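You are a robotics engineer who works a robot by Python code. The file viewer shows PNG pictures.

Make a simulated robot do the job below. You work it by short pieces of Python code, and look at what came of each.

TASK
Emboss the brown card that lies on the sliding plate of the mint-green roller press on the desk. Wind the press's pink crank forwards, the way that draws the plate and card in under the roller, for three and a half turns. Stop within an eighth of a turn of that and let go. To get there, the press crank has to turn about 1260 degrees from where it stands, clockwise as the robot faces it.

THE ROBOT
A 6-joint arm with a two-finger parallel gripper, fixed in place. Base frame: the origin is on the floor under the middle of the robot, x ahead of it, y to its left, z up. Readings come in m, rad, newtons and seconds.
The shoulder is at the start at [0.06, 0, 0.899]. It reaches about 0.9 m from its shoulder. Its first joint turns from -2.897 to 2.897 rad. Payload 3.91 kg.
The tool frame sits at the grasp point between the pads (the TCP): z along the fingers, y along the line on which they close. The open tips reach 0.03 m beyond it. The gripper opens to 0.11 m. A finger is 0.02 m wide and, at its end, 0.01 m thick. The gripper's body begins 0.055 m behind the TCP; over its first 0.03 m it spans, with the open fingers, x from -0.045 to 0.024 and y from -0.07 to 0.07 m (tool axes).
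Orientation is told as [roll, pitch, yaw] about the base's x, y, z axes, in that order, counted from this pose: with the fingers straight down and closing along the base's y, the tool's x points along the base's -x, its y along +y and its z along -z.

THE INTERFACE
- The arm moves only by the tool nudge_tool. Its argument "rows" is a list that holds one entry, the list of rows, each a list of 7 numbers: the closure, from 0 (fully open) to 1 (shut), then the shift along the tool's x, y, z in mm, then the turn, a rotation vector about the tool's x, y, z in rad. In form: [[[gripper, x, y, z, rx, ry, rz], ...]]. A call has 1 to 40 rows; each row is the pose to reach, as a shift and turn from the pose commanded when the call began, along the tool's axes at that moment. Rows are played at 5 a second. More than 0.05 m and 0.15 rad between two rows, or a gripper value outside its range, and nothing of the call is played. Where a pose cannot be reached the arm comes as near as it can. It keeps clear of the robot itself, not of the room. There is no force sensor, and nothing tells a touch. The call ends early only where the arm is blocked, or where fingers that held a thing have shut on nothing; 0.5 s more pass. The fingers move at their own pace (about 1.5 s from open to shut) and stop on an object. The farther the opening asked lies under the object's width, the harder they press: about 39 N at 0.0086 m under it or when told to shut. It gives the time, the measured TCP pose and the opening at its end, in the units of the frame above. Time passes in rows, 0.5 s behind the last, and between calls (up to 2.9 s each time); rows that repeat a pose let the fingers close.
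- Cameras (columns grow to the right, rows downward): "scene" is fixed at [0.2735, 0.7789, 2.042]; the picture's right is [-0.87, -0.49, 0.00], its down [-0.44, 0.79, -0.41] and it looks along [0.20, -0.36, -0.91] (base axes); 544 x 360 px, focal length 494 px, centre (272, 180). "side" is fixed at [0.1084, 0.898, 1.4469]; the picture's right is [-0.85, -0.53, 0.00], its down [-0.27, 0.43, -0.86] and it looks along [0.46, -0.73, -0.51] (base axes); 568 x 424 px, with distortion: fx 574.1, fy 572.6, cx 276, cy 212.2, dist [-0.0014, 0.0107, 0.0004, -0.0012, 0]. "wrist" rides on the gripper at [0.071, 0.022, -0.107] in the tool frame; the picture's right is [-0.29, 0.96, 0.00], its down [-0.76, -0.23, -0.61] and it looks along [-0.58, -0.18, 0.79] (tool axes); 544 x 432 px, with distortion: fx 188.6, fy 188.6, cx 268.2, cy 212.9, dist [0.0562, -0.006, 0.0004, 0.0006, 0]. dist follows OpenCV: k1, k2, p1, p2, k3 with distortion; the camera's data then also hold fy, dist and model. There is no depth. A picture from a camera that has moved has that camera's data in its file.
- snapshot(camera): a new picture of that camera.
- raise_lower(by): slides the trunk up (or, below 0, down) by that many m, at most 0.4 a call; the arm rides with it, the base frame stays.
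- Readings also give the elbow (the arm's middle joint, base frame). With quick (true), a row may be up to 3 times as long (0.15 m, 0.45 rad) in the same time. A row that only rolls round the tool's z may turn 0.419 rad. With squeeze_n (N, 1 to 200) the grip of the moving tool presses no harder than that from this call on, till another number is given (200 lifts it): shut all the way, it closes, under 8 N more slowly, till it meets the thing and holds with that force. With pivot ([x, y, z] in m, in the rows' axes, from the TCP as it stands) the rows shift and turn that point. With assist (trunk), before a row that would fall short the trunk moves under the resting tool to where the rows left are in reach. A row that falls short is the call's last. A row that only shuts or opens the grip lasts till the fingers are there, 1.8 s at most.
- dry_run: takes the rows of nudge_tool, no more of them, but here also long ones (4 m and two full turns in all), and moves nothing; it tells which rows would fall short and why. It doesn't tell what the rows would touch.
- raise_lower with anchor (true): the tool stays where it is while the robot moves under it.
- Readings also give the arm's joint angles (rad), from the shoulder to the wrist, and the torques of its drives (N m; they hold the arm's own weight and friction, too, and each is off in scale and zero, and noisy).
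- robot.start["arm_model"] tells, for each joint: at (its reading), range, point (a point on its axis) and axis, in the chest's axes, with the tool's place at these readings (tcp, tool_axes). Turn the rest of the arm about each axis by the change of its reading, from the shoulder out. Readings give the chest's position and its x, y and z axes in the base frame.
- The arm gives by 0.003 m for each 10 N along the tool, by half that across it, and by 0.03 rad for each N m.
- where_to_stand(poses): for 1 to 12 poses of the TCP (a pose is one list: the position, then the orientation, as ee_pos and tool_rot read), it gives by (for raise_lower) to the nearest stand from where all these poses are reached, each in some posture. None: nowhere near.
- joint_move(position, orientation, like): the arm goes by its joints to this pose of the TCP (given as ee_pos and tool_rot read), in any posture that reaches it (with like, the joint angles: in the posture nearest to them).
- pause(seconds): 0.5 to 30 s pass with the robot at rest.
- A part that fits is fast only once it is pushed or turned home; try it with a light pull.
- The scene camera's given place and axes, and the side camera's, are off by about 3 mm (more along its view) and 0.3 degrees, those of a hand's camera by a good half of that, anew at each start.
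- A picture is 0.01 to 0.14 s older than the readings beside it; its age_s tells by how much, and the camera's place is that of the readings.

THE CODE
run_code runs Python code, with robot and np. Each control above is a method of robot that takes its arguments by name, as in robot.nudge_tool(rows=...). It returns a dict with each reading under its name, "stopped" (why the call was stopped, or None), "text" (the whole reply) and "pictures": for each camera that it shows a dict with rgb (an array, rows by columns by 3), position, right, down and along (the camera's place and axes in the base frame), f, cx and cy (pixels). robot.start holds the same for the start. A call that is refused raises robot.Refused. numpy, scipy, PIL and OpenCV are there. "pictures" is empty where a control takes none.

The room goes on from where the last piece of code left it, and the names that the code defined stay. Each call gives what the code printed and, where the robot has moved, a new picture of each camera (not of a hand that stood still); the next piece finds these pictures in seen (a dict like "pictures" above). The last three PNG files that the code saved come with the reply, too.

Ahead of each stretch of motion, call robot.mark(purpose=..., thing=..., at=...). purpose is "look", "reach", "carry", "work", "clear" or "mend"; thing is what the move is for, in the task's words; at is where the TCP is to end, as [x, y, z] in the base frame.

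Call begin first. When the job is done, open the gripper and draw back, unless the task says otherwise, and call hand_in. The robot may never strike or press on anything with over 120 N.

Request:
begin()

```text
The code runs in /workdir/runs/start0.
clock: 0.0
ee_pos: [0.2725, 0.2904, 1.1615]
tool_rot: [-0.003, 0.001, 0.0]
opening: 0.1099
joint angles: [-0.934, 0.187, 0.0, 0.977, 0.0, 1.976, 0.934]
joint torques: [0.03, -8.7, 0.84, -7.21, 0.13, -0.03, 0.06]
elbow: [0.0812, 0.0293, 1.2636]
trunk travel left (down, up): [-0.339, 0.251]
chest position: [0.0019, 0.0009, 0.8992]
chest axes: [[1.0, 0.0004, -0.0001], [-0.0004, 1.0, -0.001], [0.0001, 0.001, 1.0]]
at 0 s; pictures: scene, wrist, side
```

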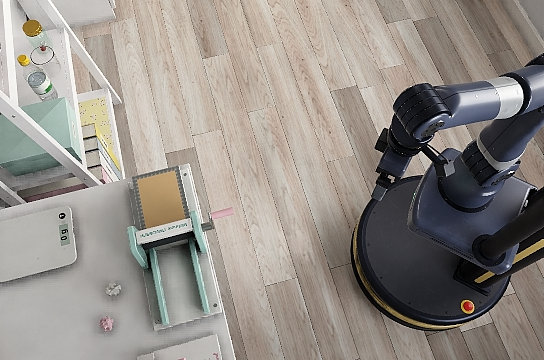

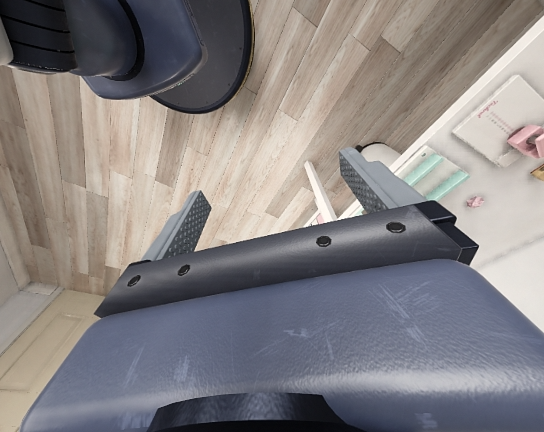

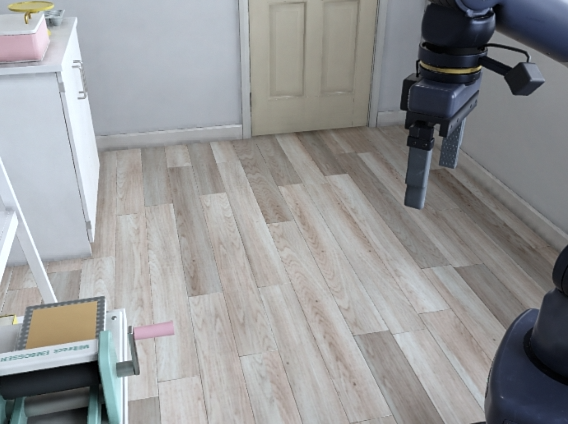

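```python
from PIL import Image
import cv2
S=robot.start
print({k:v for k,v in S.items() if k not in('pictures','text')})
for k,p in S['pictures'].items():
    print(k,{a:b for a,b in p.items() if a!='rgb'})
def crop(p,box,s,name):
    im=Image.fromarray(p['rgb']).crop(box); im=im.resize((im.width*s,im.height*s),Image.BICUBIC); im.save(name)
crop(S['pictures']['scene'],(110,150,260,340),6,'a.png')
crop(S['pictures']['side'],(0,280,200,424),6,'b.png')
```

```text
{'stopped': None, 'clock': 0.0, 'ee_pos': [0.2725, 0.2904, 1.1615], 'tool_rot': [-0.003, 0.001, 0.0], 'opening': 0.1099, 'joint angles': [-0.934, 0.187, 0.0, 0.977, 0.0, 1.976, 0.934], 'joint torques': [0.03, -8.7, 0.84, -7.21, 0.13, -0.03, 0.06], 'elbow': [0.0812, 0.0293, 1.2636], 'trunk travel left (down, up)': [-0.339, 0.251], 'chest position': [0.0019, 0.0009, 0.8992], 'chest axes': [[1.0, 0.0004, -0.0001], [-0.0004, 1.0, -0.001], [0.0001, 0.001, 1.0]], 'arm_model': {'at': [-0.93462, 0.18727, 0.0, 0.97808, 0.0, 1.97606, 0.9341], 'range': [[-2.86234, 2.86234], [-1.46608, 2.05949], [0.0, 0.0], [0.03491, 2.6529], [-2.86234, 2.86234], [-2.00713, 2.00713], [-3.00197, 3.00197]], 'point': [[0.0599, -0.0007, -0.1655], [0.0599, -0.0009, 0.0002], [0.072, 0.0154, 0.1075], [0.0826, 0.0296, 0.3634], [0.1484, 0.1186, 0.3783], [0.2731, 0.2874, 0.4686], [0.2731, 0.2874, 0.3986]], 'axis': [[0.0001, 0.001, -1.0], [-0.8044, 0.5941, 0.0005], [0.0, 0.0, 0.0], [-0.8044, 0.5941, 0.0005], [0.5459, 0.7388, 0.3952], [-0.8043, 0.5942, 0.0004], [0.0002, 0.001, -1.0]], 'slides': [False, False, False, False, False, False, False], 'tcp': [0.2731, 0.2876, 0.2636], 'tool_axes': [[-1.0, -0.0004, -0.0002], [-0.0004, 1.0, 0.001], [0.0002, 0.001, -1.0]]}}
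scene {'position': array([0.2735, 0.7789, 2.042 ]), 'right': array([-0.8733, -0.4873,  0.    ]), 'down': array([-0.4435,  0.7948, -0.4143]), 'along': array([ 0.2019, -0.3618, -0.9101]), 'f': 494.5, 'cx': 272.0, 'cy': 180.0, 'age_s': 0.088}
wrist {'position': array([0.2024, 0.3114, 1.2679]), 'right': array([2.911e-01, 9.567e-01, 4.000e-04]), 'down': array([ 0.7589, -0.2312,  0.6087]), 'along': array([ 0.5825, -0.1769, -0.7935]), 'f': 188.6, 'cx': 268.2, 'cy': 212.9, 'fy': 188.6, 'dist': array([ 0.0562, -0.006 ,  0.0004,  0.0006,  0.    ]), 'model': 'radial', 'age_s': 0.035}
side {'position': array([0.1084, 0.898 , 1.4469]), 'right': array([-0.8482, -0.5297,  0.    ]), 'down': array([-0.2683,  0.4296, -0.8623]), 'along': array([ 0.4567, -0.7314, -0.5065]), 'f': 574.1, 'cx': 276.0, 'cy': 212.2, 'fy': 572.6, 'dist': array([-0.0014,  0.0107,  0.0004, -0.0012,  0.    ]), 'model': 'radial', 'age_s': 0.073}
at 0 s; pictures: a.png, b.png
```

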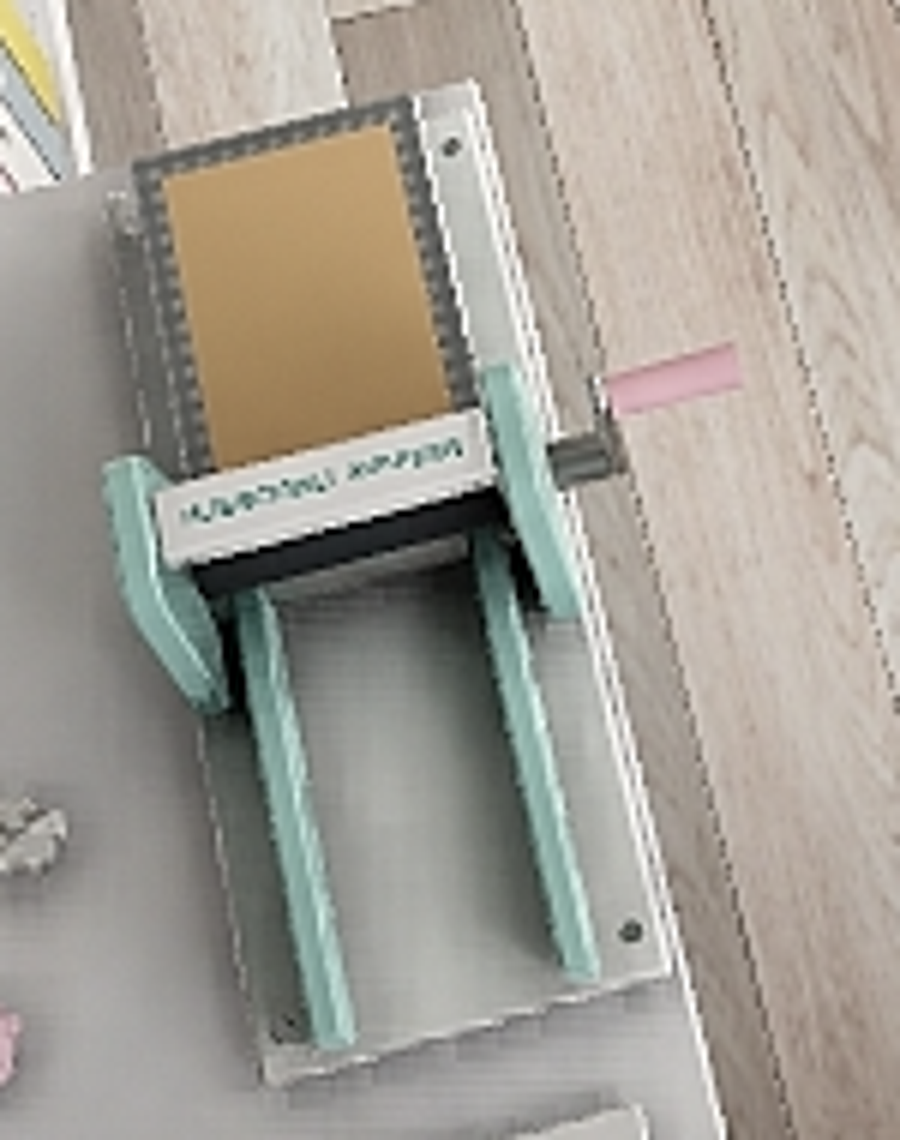

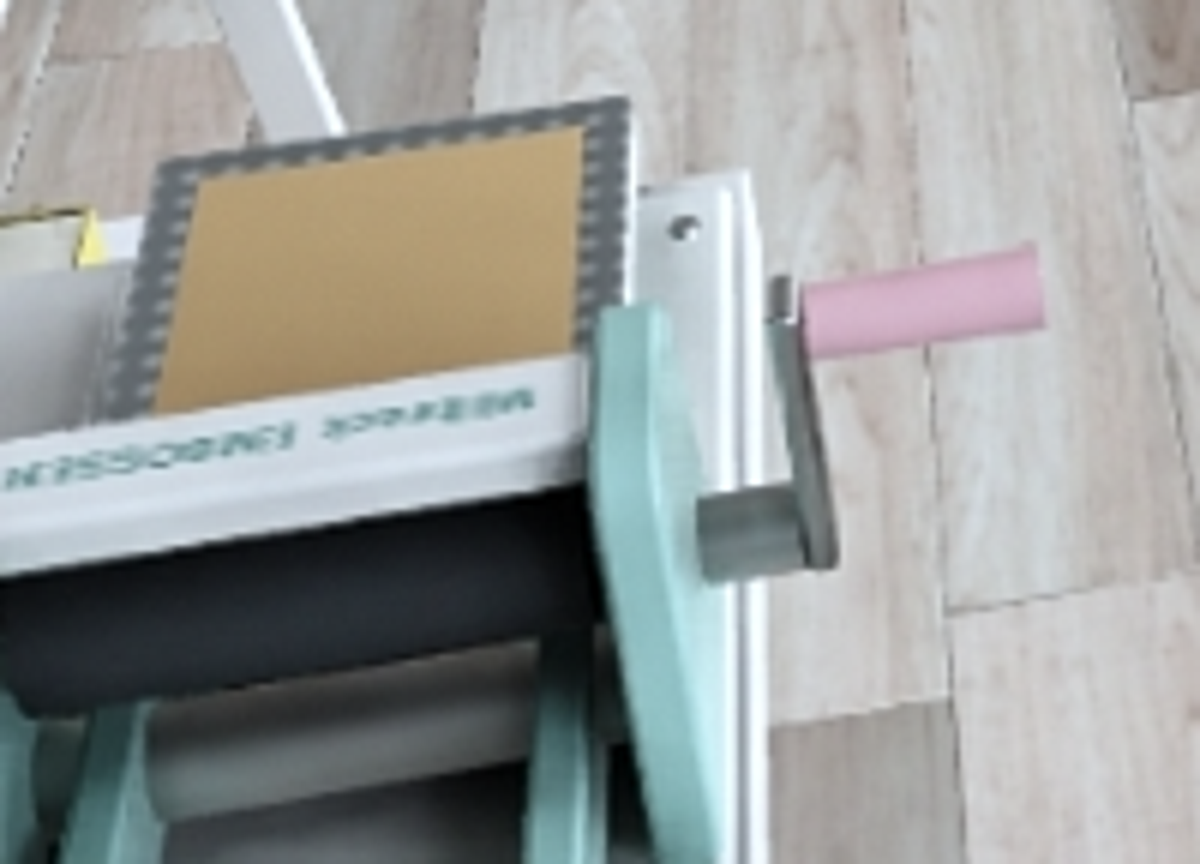

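```python
def avg(cam,n=8):
    ps=[robot.snapshot(camera=cam)['pictures'][cam] for _ in range(n)]
    p=dict(ps[-1]); p['rgb']=np.mean([q['rgb'].astype(float) for q in ps],0).round().astype(np.uint8); return p
P0={c:avg(c) for c in('scene','side')}
def cropg(p,box,s,name,step=5,marks=()):
    from PIL import ImageDraw
    im=Image.fromarray(p['rgb']).crop(box); im=im.resize((im.width*s,im.height*s),Image.BICUBIC)
    d=ImageDraw.Draw(im)
    for u in range((box[0]//step+1)*step,box[2],step):
        x=(u-box[0]+.5)*s; d.line([(x,0),(x,8)],fill='red'); d.text((x+2,8),str(u),fill='red')
    for v in range((box[1]//step+1)*step,box[3],step):
        y=(v-box[1]+.5)*s; d.line([(0,y),(8,y)],fill='red'); d.text((10,y-4),str(v),fill='red')
    for (u,v) in marks:
        x=(u-box[0]+.5)*s;y=(v-box[1]+.5)*s; d.ellipse([x-1.5,y-1.5,x+1.5,y+1.5],fill='blue')
    im.save(name)
cropg(P0['scene'],(185,195,245,245),18,'a.png')
cropg(P0['side'],(105,310,185,385),14,'b.png')
```

```text
at 0 s; pictures: a.png, b.png
```

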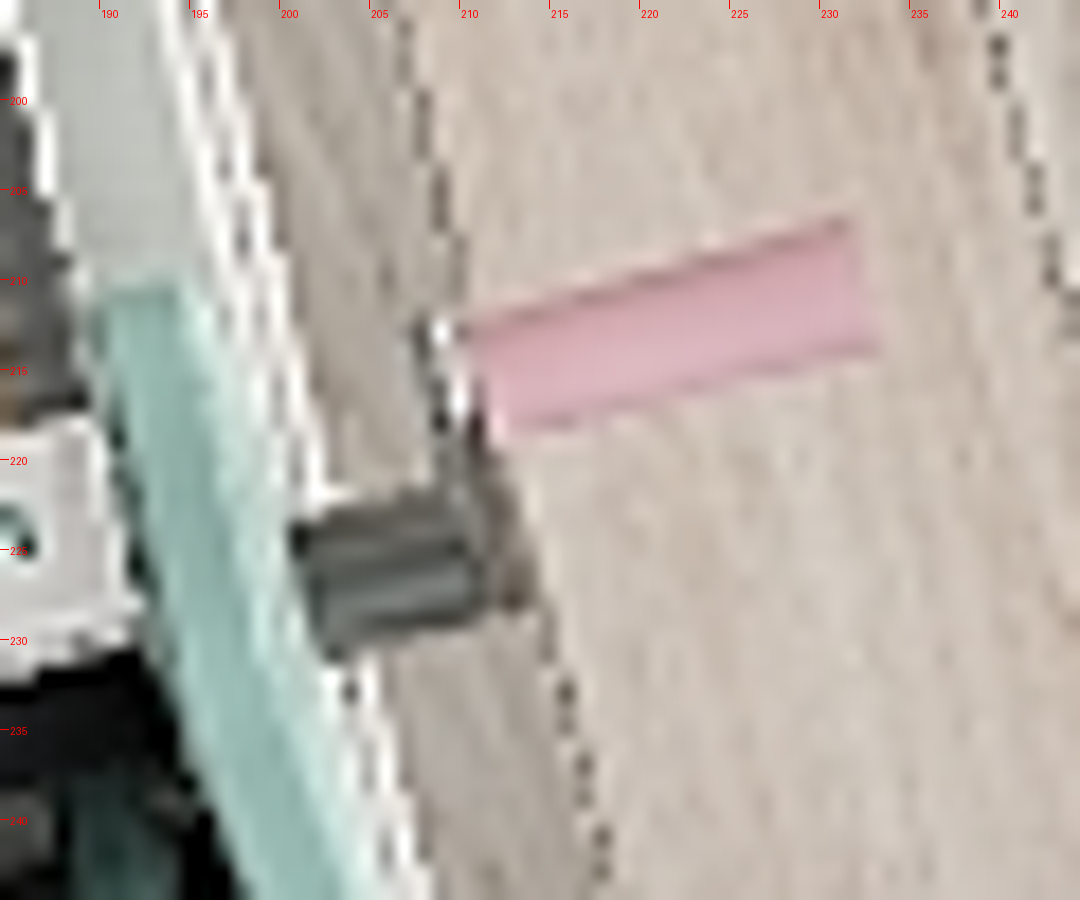

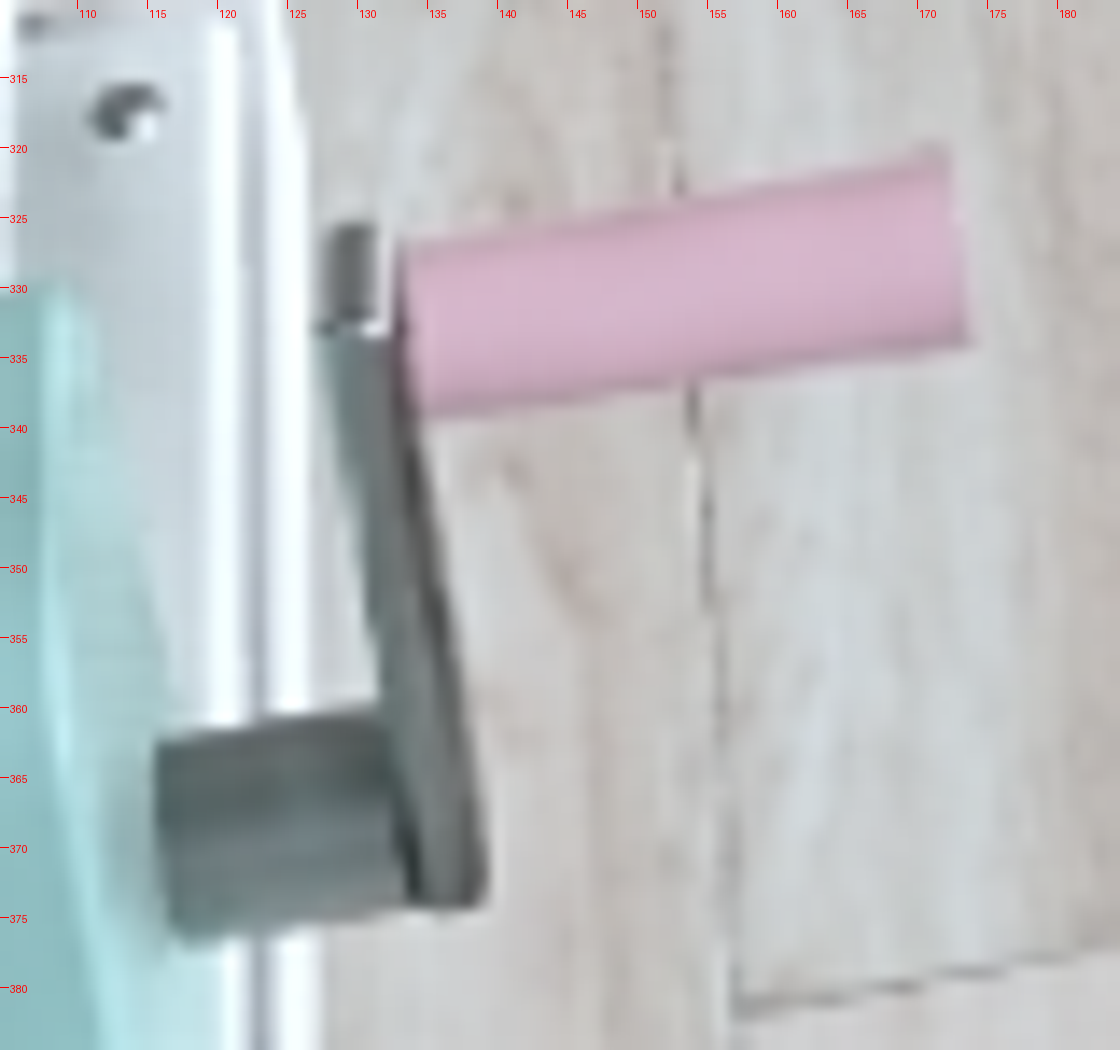

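```python
def K(p): return np.array([[p['f'],0,p['cx']],[0,p.get('fy',p['f']),p['cy']],[0,0,1.]])
def Rc(p):
    R=np.array([p['right'],p['down'],p['along']],float); U,_,V=np.linalg.svd(R); return U@V
def ray(p,uv):
    n=cv2.undistortPoints(np.array([[uv]],float),K(p),np.array(p.get('dist',np.zeros(5)),float))[0,0]
    d=Rc(p).T@np.array([n[0],n[1],1]); return np.array(p['position']),d/np.linalg.norm(d)
def proj(p,X):
    X=np.atleast_2d(X); Y=(X-p['position'])@Rc(p).T
    return cv2.projectPoints(Y,np.zeros(3),np.zeros(3),K(p),np.array(p.get('dist',np.zeros(5)),float))[0][:,0]
def tri(obs):
    A=np.zeros((3,3));b=np.zeros(3);rs=[ray(p,uv) for p,uv in obs]
    for o,d in rs:
        M=np.eye(3)-np.outer(d,d);A+=M;b+=M@o
    X=np.linalg.solve(A,b)
    return X,[np.linalg.norm(np.cross(X-o,d)) for o,d in rs]
np.set_printoptions(precision=4,suppress=True)
sc,sd=P0['scene'],P0['side']
F={'tip':((232.5,210.3),(172.9,327.0)),'root':((211.5,215.8),(133.5,333.2)),
'shaft_in':((201.5,227.3),(116.3,369.7)),'shaft_out':((210.3,225.2),(133,367.2)),
'screw':((110+451/6-.5,150+147/6-.5),(113.5,317.5)),
'cardFR':((110+390/6-.5,150+123/6-.5),(583/6-.5,280+127/6-.5)),
'cardFL':((110+162/6-.5,150+181/6-.5),(200/6-.5,280+181/6-.5)),
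'plateFR':((110+413/6-.5,150+96/6-.5),(628/6-.5,280+96/6-.5)),
'plateFL':((110+133/6-.5,150+162/6-.5),(160/6-.5,280+160/6-.5)),
'deskcorner':((110+473/6-.5,150+81/6-.5),(748/6-.5,280+171/6-.5)),
}
T={}
for k,(a,b) in F.items():
    T[k],e=tri([(sc,a),(sd,b)]);print(k,T[k],np.array(e))
cropg(sc,(120,155,210,245),12,'a.png')
cropg(sc,(140,260,240,345),11,'c.png')
cropg(sd,(0,285,140,424),8,'b.png',10)
```

```text
tip [0.5775 0.4354 0.8743] [0.0017 0.0017]
root [0.6169 0.4744 0.8737] [0.0006 0.0006]
shaft_in [0.6426 0.4966 0.8056] [0.001 0.001]
shaft_out [0.6251 0.48   0.8057] [0.0014 0.0014]
screw [0.79   0.3699 0.7473] [0.001 0.001]
cardFR [0.8032 0.3882 0.7938] [0.0008 0.0008]
cardFL [0.8786 0.4643 0.7939] [0.0009 0.0009]
plateFR [0.8011 0.3719 0.7953] [0.0006 0.0006]
plateFL [0.8967 0.4634 0.7934] [0.0002 0.0002]
deskcorner [0.805  0.3305 0.7351] [0.0013 0.0013]
at 0 s; pictures: a.png, c.png, b.png
```

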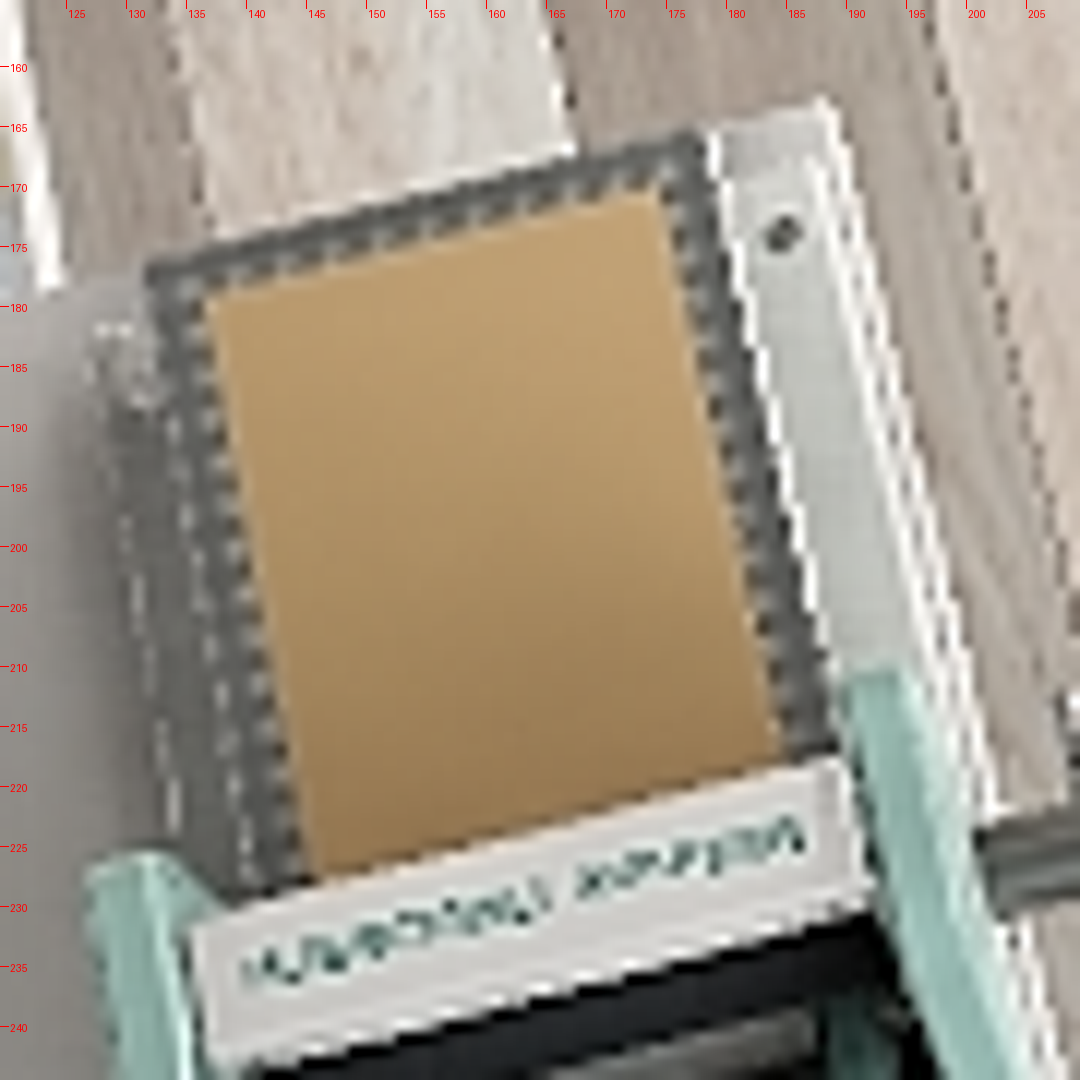

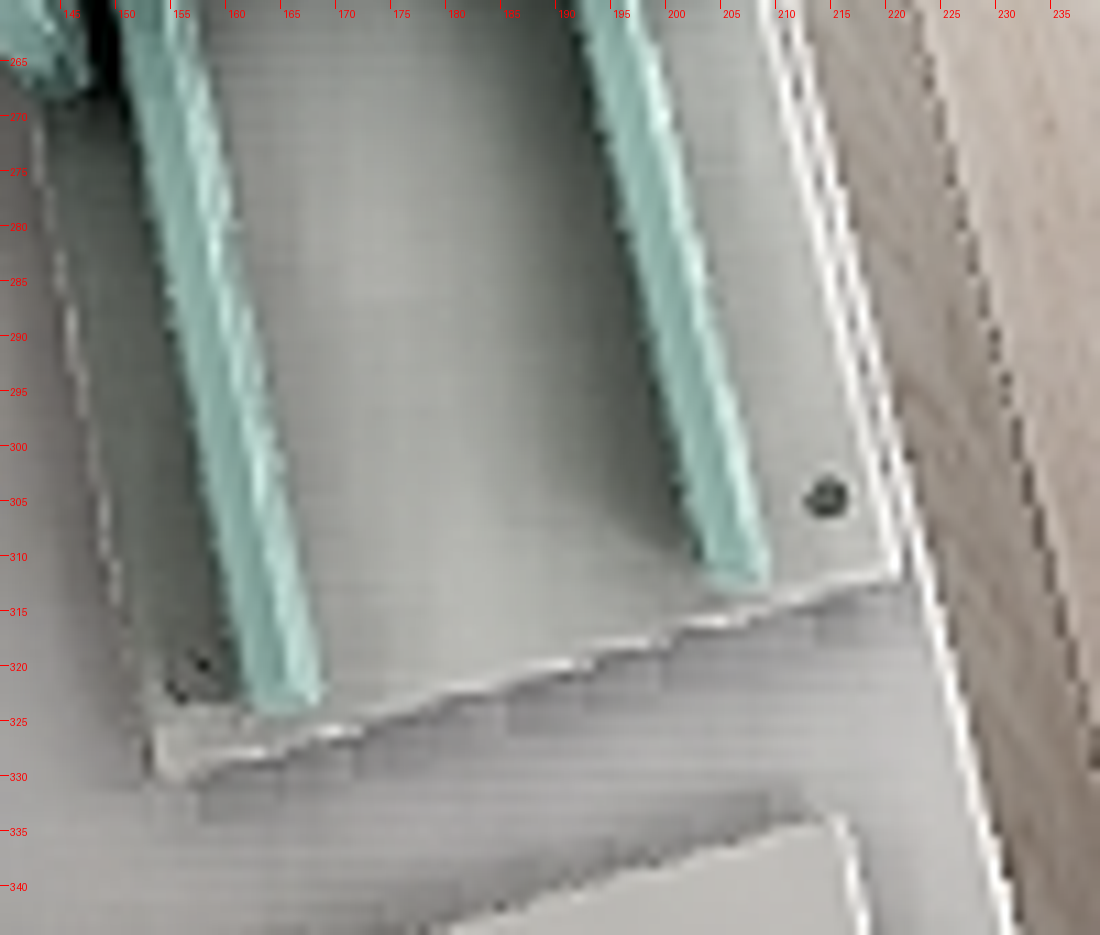

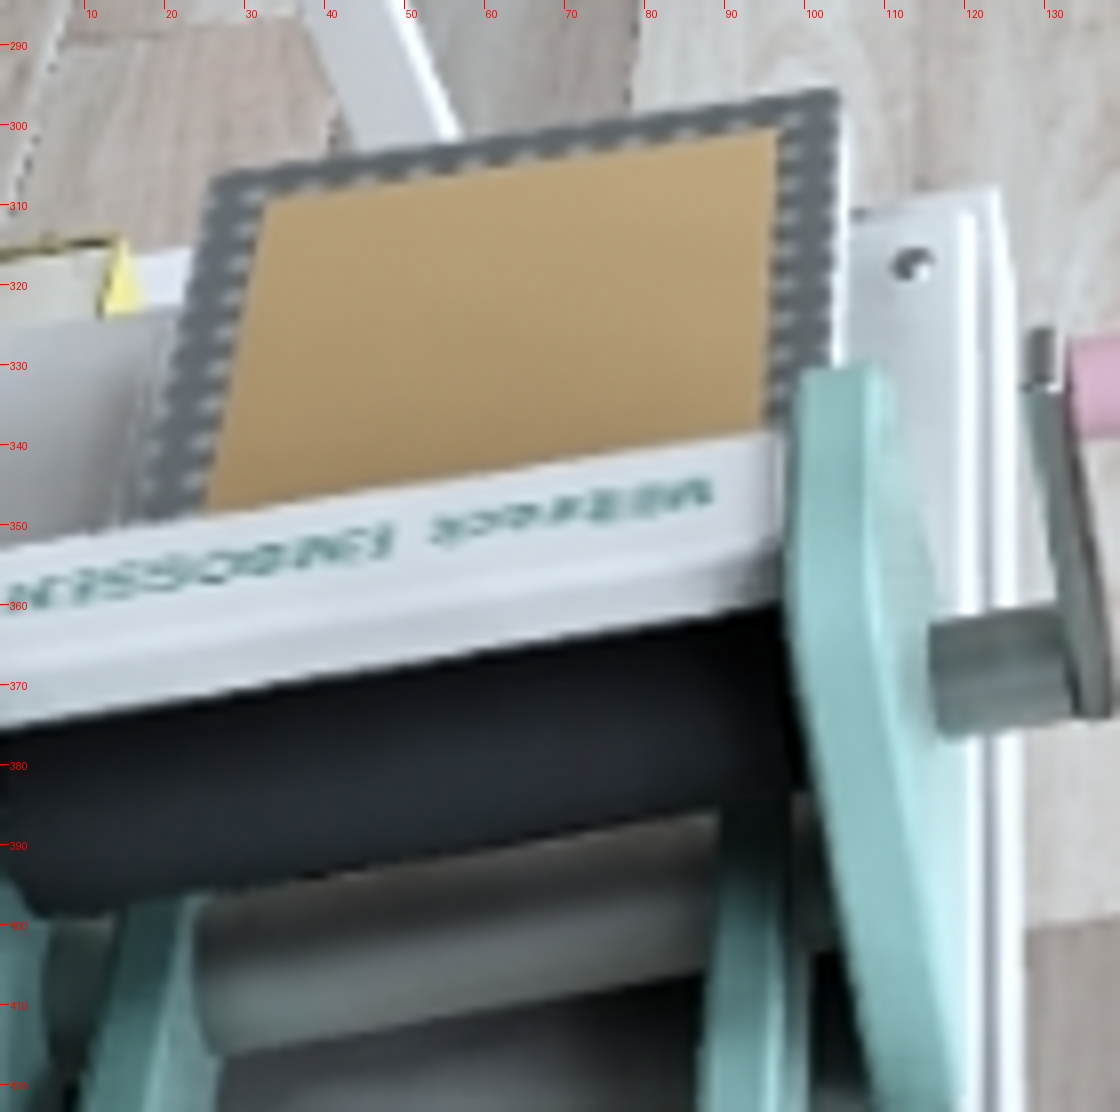

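```python
from scipy.spatial.transform import Rotation as Rot
from scipy.optimize import least_squares
def onz(p,uv,z):
    o,d=ray(p,uv);return o+d*(z-o[2])/d[2]
def yawof(p,u1,u2,z):
    d=onz(p,u2,z)-onz(p,u1,z);return np.degrees(np.arctan2(d[1],d[0])),np.linalg.norm(d)
print(yawof(sc,(184.7,173.8),(214.6,304.7),.747), yawof(sc,(188.3,162.7),(231.6,344),.735))
print(yawof(sc,(221,311.5),(155,330),.745),yawof(sc,(178,165.2),(131.5,176.4),.794),yawof(sd,(104,295.4),(25.7,306),.794),yawof(sd,(96.5,300.6),(32.6,309.7),.794))
AM=S['arm_model']
def fk(q,r=S,full=False):
    R=np.eye(3);t=np.zeros(3);ax=[];pt=[]
    C=np.array(r['chest axes']).T;c=np.array(r['chest position'])
    for i in range(7):
        a=np.array(AM['axis'][i]);p=np.array(AM['point'][i])
        ax.append(C@R@a);pt.append(C@(R@p+t)+c)
        if np.linalg.norm(a)<.5: continue
        Ri=Rot.from_rotvec(a/np.linalg.norm(a)*(q[i]-AM['at'][i])).as_matrix()
        t=R@(p-Ri@p)+t;R=R@Ri
    X=C@(R@np.array(AM['tcp'])+t)+c;Rt=C@R@np.array(AM['tool_axes']).T
    return (X,Rt,np.array(ax),np.array(pt)) if full else (X,Rt)
R0=np.diag([-1.,1,-1])
def rpy2R(e): return Rot.from_euler('xyz',e).as_matrix()@R0
def ik(X,R,q0):
    idx=[0,1,3,4,5,6]
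    def f(x):
        q=np.zeros(7);q[idx]=x;P,Q=fk(q);return np.r_[P-X,.3*Rot.from_matrix(Q@R.T).as_rotvec()]
    s=least_squares(f,np.array(q0)[idx]);q=np.zeros(7);q[idx]=s.x;return q
yaw=np.radians(44.3);a=np.array([np.cos(yaw),np.sin(yaw),0]);rt=np.array([a[1],-a[0],0]);up=np.array([0,0,1.])
ori=[0,-np.pi/2,yaw];Rg=rpy2R(ori);print(Rg)
pre=T['tip']-a*.07
q0=np.array(S['joint angles']);qp=ik(pre,Rg,[-.7,.7,0,1.7,0,-.8,0]);print(pre,qp)
for s in np.linspace(0,1,11):
    X,R=fk(q0+(qp-q0)*s);tp=X+R[:,2]*.03;print(round(s,1),X,(tp-T['tip'])@a)
C0=T['shaft_out']-a*.05
print(robot.where_to_stand(poses=[list(pre)+ori]+[list(C0+.068*(np.cos(t)*up+np.sin(t)*rt))+ori for t in np.arange(8)*np.pi/4])['text'])
for t in np.arange(4)*np.pi/2: print(ik(C0+.068*(np.cos(t)*up+np.sin(t)*rt),Rg,qp))
```

```text
(np.float64(134.79589368920577), np.float64(0.3877002805723955)) (np.float64(135.01801280871516), np.float64(0.530946525016032))
(np.float64(44.69682667564292), np.float64(0.171424597016338)) (np.float64(44.489239056652885), np.float64(0.131308401765956)) (np.float64(44.7425177085232), np.float64(0.13275953392274512)) (np.float64(45.288416765744145), np.float64(0.1071229700067526))
[[-0.     -0.6984  0.7157]
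 [-0.      0.7157  0.6984]
 [-1.      0.     -0.    ]]
[0.5274 0.3865 0.8743] [-0.6512  0.8091  0.      1.7545 -0.1446 -0.9978  0.079 ]
0.0 [0.2751 0.2888 1.1629] -0.3187729344634075
0.1 [0.3263 0.3329 1.1167] -0.2465688072064844
0.2 [0.3753 0.3686 1.073 ] -0.18197818943835942
0.3 [0.4203 0.3959 1.0324] -0.12634068239930632
0.4 [0.4596 0.4152 0.9957] -0.08070244628524129
0.5 [0.492  0.427  0.9633] -0.04581347079163128
0.6 [0.5163 0.4315 0.9355] -0.022139542237305455
0.7 [0.5321 0.4295 0.9126] -0.009880748754823431
0.8 [0.5391 0.4211 0.8947] -0.008990637496632557
0.9 [0.5373 0.4067 0.882 ] -0.019193458497171176
1.0 [0.5274 0.3865 0.8743] -0.03999998951557812
by: 0.0
[-0.6698  0.9404  0.      1.4414 -0.1415 -0.8162  0.0975]
[-0.5334  1.1102  0.      1.3622 -0.3015 -0.924   0.1854]
[-0.6698  1.2564  0.      1.3381 -0.1203 -1.027   0.0626]
[-0.81    1.0899  0.      1.4174  0.0464 -0.9371 -0.0273]
at 0 s; pictures: scene, wrist, side
```

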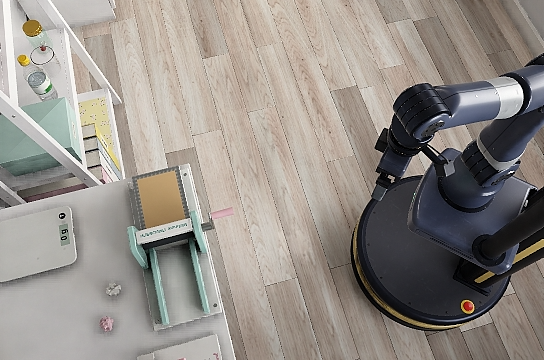

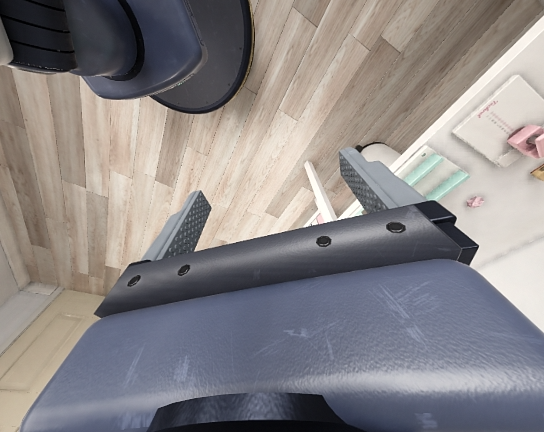

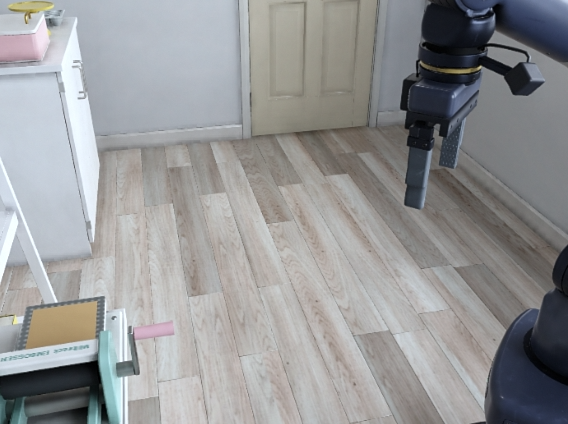

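```python
yaw=np.radians(44.8);a=np.array([np.cos(yaw),np.sin(yaw),0]);rt=np.array([a[1],-a[0],0])
ori=[0,-np.pi/2,float(yaw)];Rg=rpy2R(ori)
pre=T['tip']-a*.085;qp=ik(pre,Rg,qp)
robot.mark(purpose='reach',thing='pink crank',at=pre.tolist())
r=robot.joint_move(position=pre.tolist(),orientation=ori,like=qp.tolist());print(r['text'],pre)
```

```text
clock: 4.8
ee_pos: [0.5166, 0.3747, 0.8735]
tool_rot: [0.665, -1.566, 0.115]
opening: 0.1099
joint angles: [-0.635, 0.784, 0.0, 1.805, -0.171, -1.021, 0.093]
joint torques: [0.36, -16.5, 0.85, -4.3, 0.1, -1.11, 0.1]
elbow: [0.2482, 0.1382, 1.179]
trunk travel left (down, up): [-0.339, 0.251]
chest position: [0.0023, 0.001, 0.8992]
chest axes: [[1.0, 0.0, -0.0006], [0.0, 1.0, -0.0011], [0.0006, 0.0011, 1.0]] [0.5172 0.3755 0.8743]
at 5 s; pictures: scene, wrist, side
```

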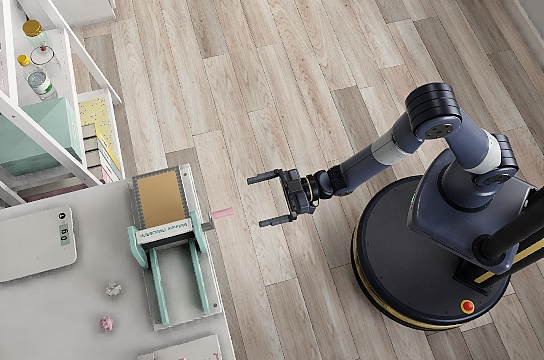

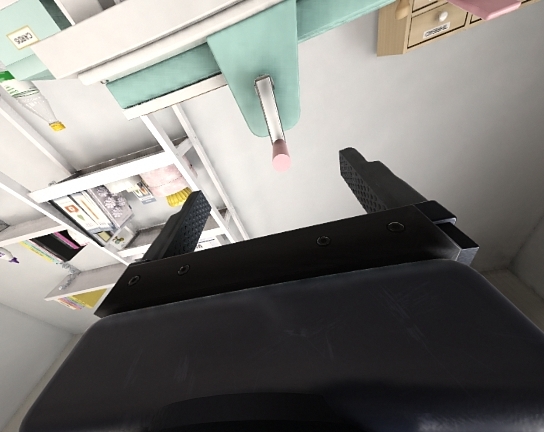

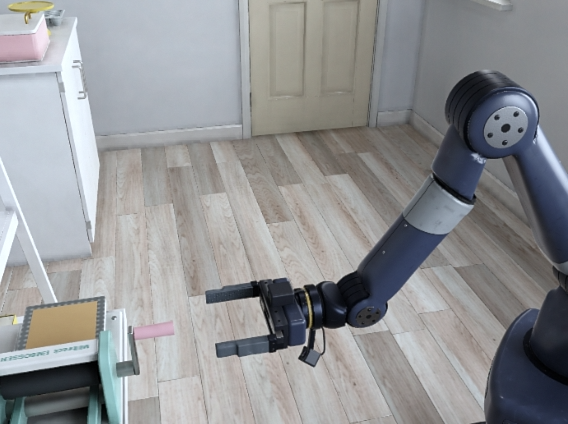

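```python
r1=r
P1={c:avg(c) for c in('scene','side','wrist')}
w=P1['wrist'];print({k:v for k,v in w.items() if k!='rgb'})
X1=np.array(r1['ee_pos']);R1=rpy2R(r1['tool_rot']);print(R1)
pts=[T['tip'],T['root'],T['shaft_out'],T['shaft_out']-a*.007]
ft=[X1+R1@np.array([0,s*.06,.03]) for s in(-1,1)]
print(proj(w,pts))
cropg(w,(230,60,320,180),9,'a.png',10,proj(w,pts))
cropg(P1['scene'],(195,160,305,240),10,'b.png',10,proj(P1['scene'],pts+ft))
cropg(P1['side'],(110,275,280,385),7,'c.png',10,proj(P1['side'],pts+ft))
print(proj(P1['scene'],ft),proj(P1['side'],ft))
```

```text
{'position': array([0.4247, 0.3149, 0.8032]), 'right': array([-0.6719,  0.6802,  0.2932]), 'down': array([-0.2654, -0.5906,  0.7621]), 'along': array([0.6914, 0.4341, 0.5773]), 'f': 188.6, 'cx': 268.2, 'cy': 212.9, 'fy': 188.6, 'dist': array([ 0.0562, -0.006 ,  0.0004,  0.0006,  0.    ]), 'model': 'radial', 'age_s': 0.028}
[[-0.0048 -0.7033  0.7109]
 [-0.0006  0.7109  0.7033]
 [-1.      0.003  -0.0038]]
[[268.3547 158.1247]
 [268.2525 141.3138]
 [248.5028  76.9537]
 [247.9531  77.2582]]
[[248.7025 183.8182]
 [260.6906 226.1635]] [[205.159  297.1012]
 [215.0919 349.852 ]]
at 5 s; pictures: a.png, b.png, c.png
```

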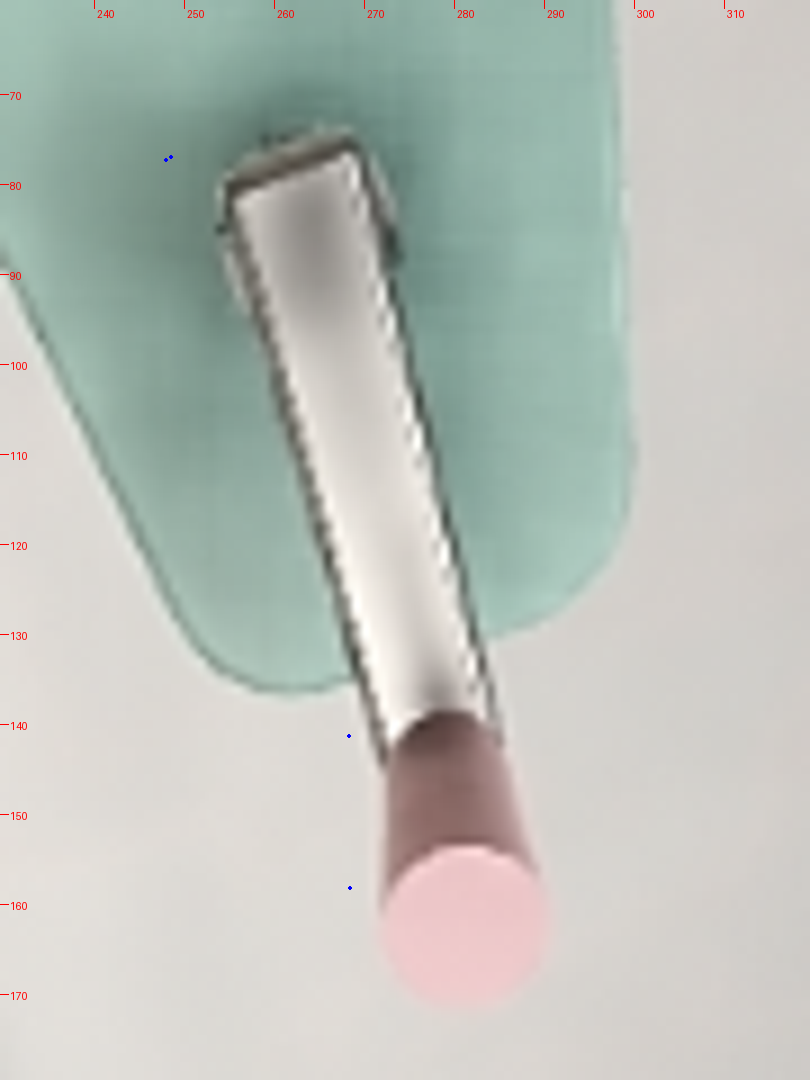

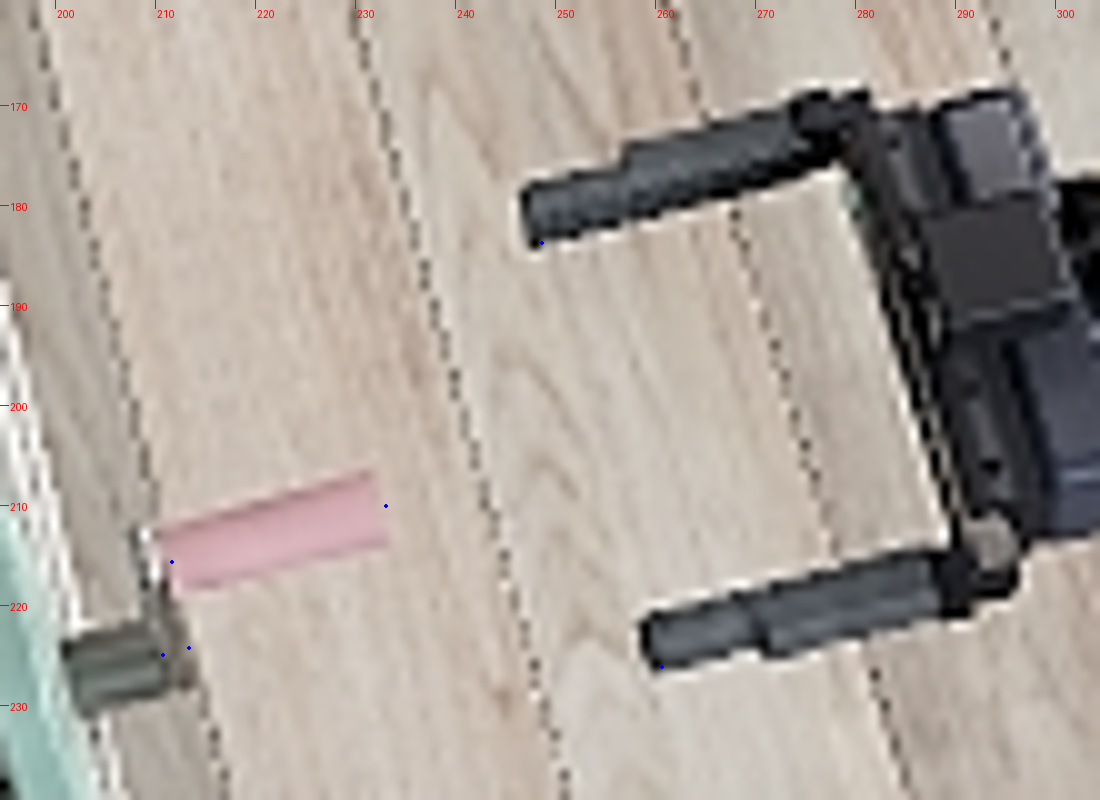

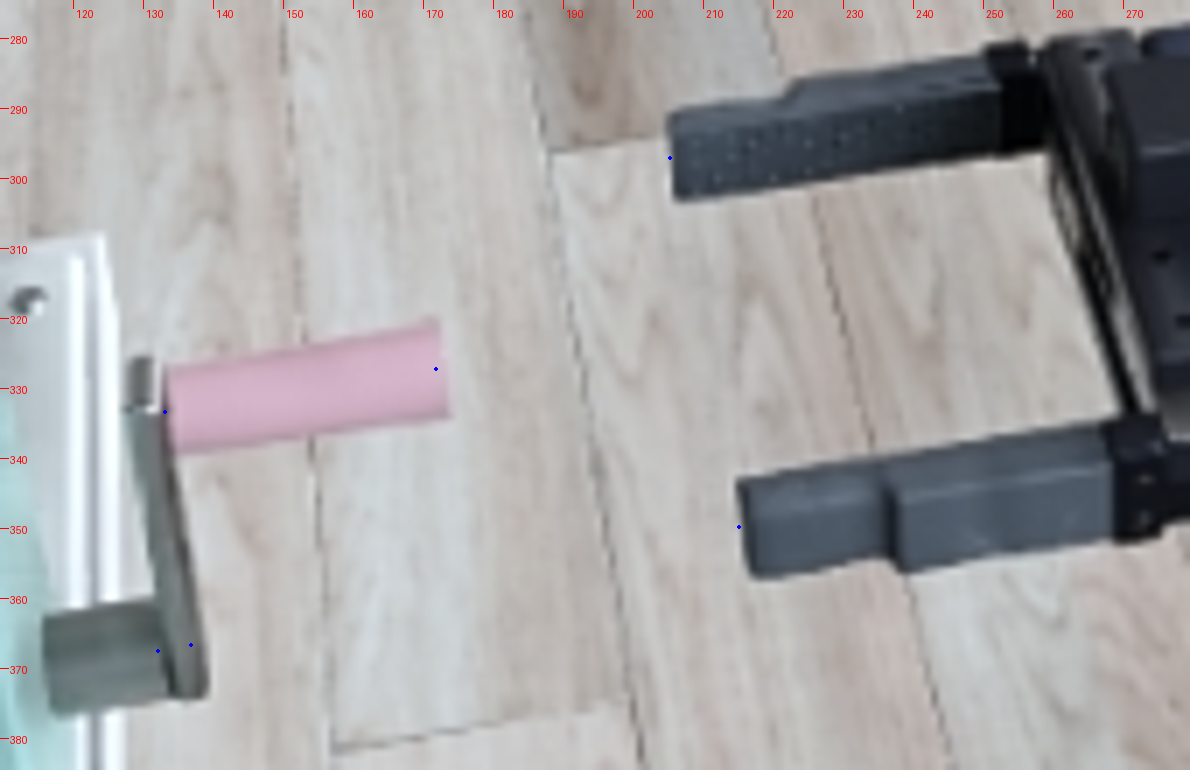

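```python
def corners(X,R,op=.11): return [X+R@np.array([x,s*(op/2+y),.03]) for s in(-1,1) for y in(0,.01) for x in(-.01,.01)]
cs=corners(X1,R1);print(proj(w,cs))
cropg(w,(150,180,230,260),8,'a1.png',5,proj(w,cs));cropg(w,(325,135,405,215),8,'a2.png',5,proj(w,cs))
def cat(ns,o):
    ims=[Image.open(n) for n in ns];W=Image.new('RGB',(sum(i.width for i in ims),max(i.height for i in ims)));x=0
    for i in ims: W.paste(i,(x,0));x+=i.width
    W.save(o)
X0=np.array(S['ee_pos']);Rs=rpy2R(S['tool_rot']);c0=corners(X0,Rs)
cropg(sc,(355,150,415,215),10,'b1.png',5,proj(sc,c0));cropg(sd,(395,145,470,220),9,'b2.png',5,proj(sd,c0))
cropg(P1['scene'],(240,170,285,235),12,'c1.png',5,proj(sc,cs));cropg(P1['side'],(195,283,250,363),10,'c2.png',5,proj(sd,cs))
cat(['a1.png','a2.png'],'a.png');cat(['b1.png','b2.png'],'b.png');cat(['c1.png','c2.png'],'c.png')
```

```text
[[212.0784 208.3917]
 [200.7981 189.7414]
 [201.9502 210.9934]
 [189.9923 192.7079]
 [338.0997 175.5461]
 [336.1815 151.3133]
 [351.506  172.003 ]
 [350.7543 147.0443]]
at 5 s; pictures: a.png, b.png, c.png
```

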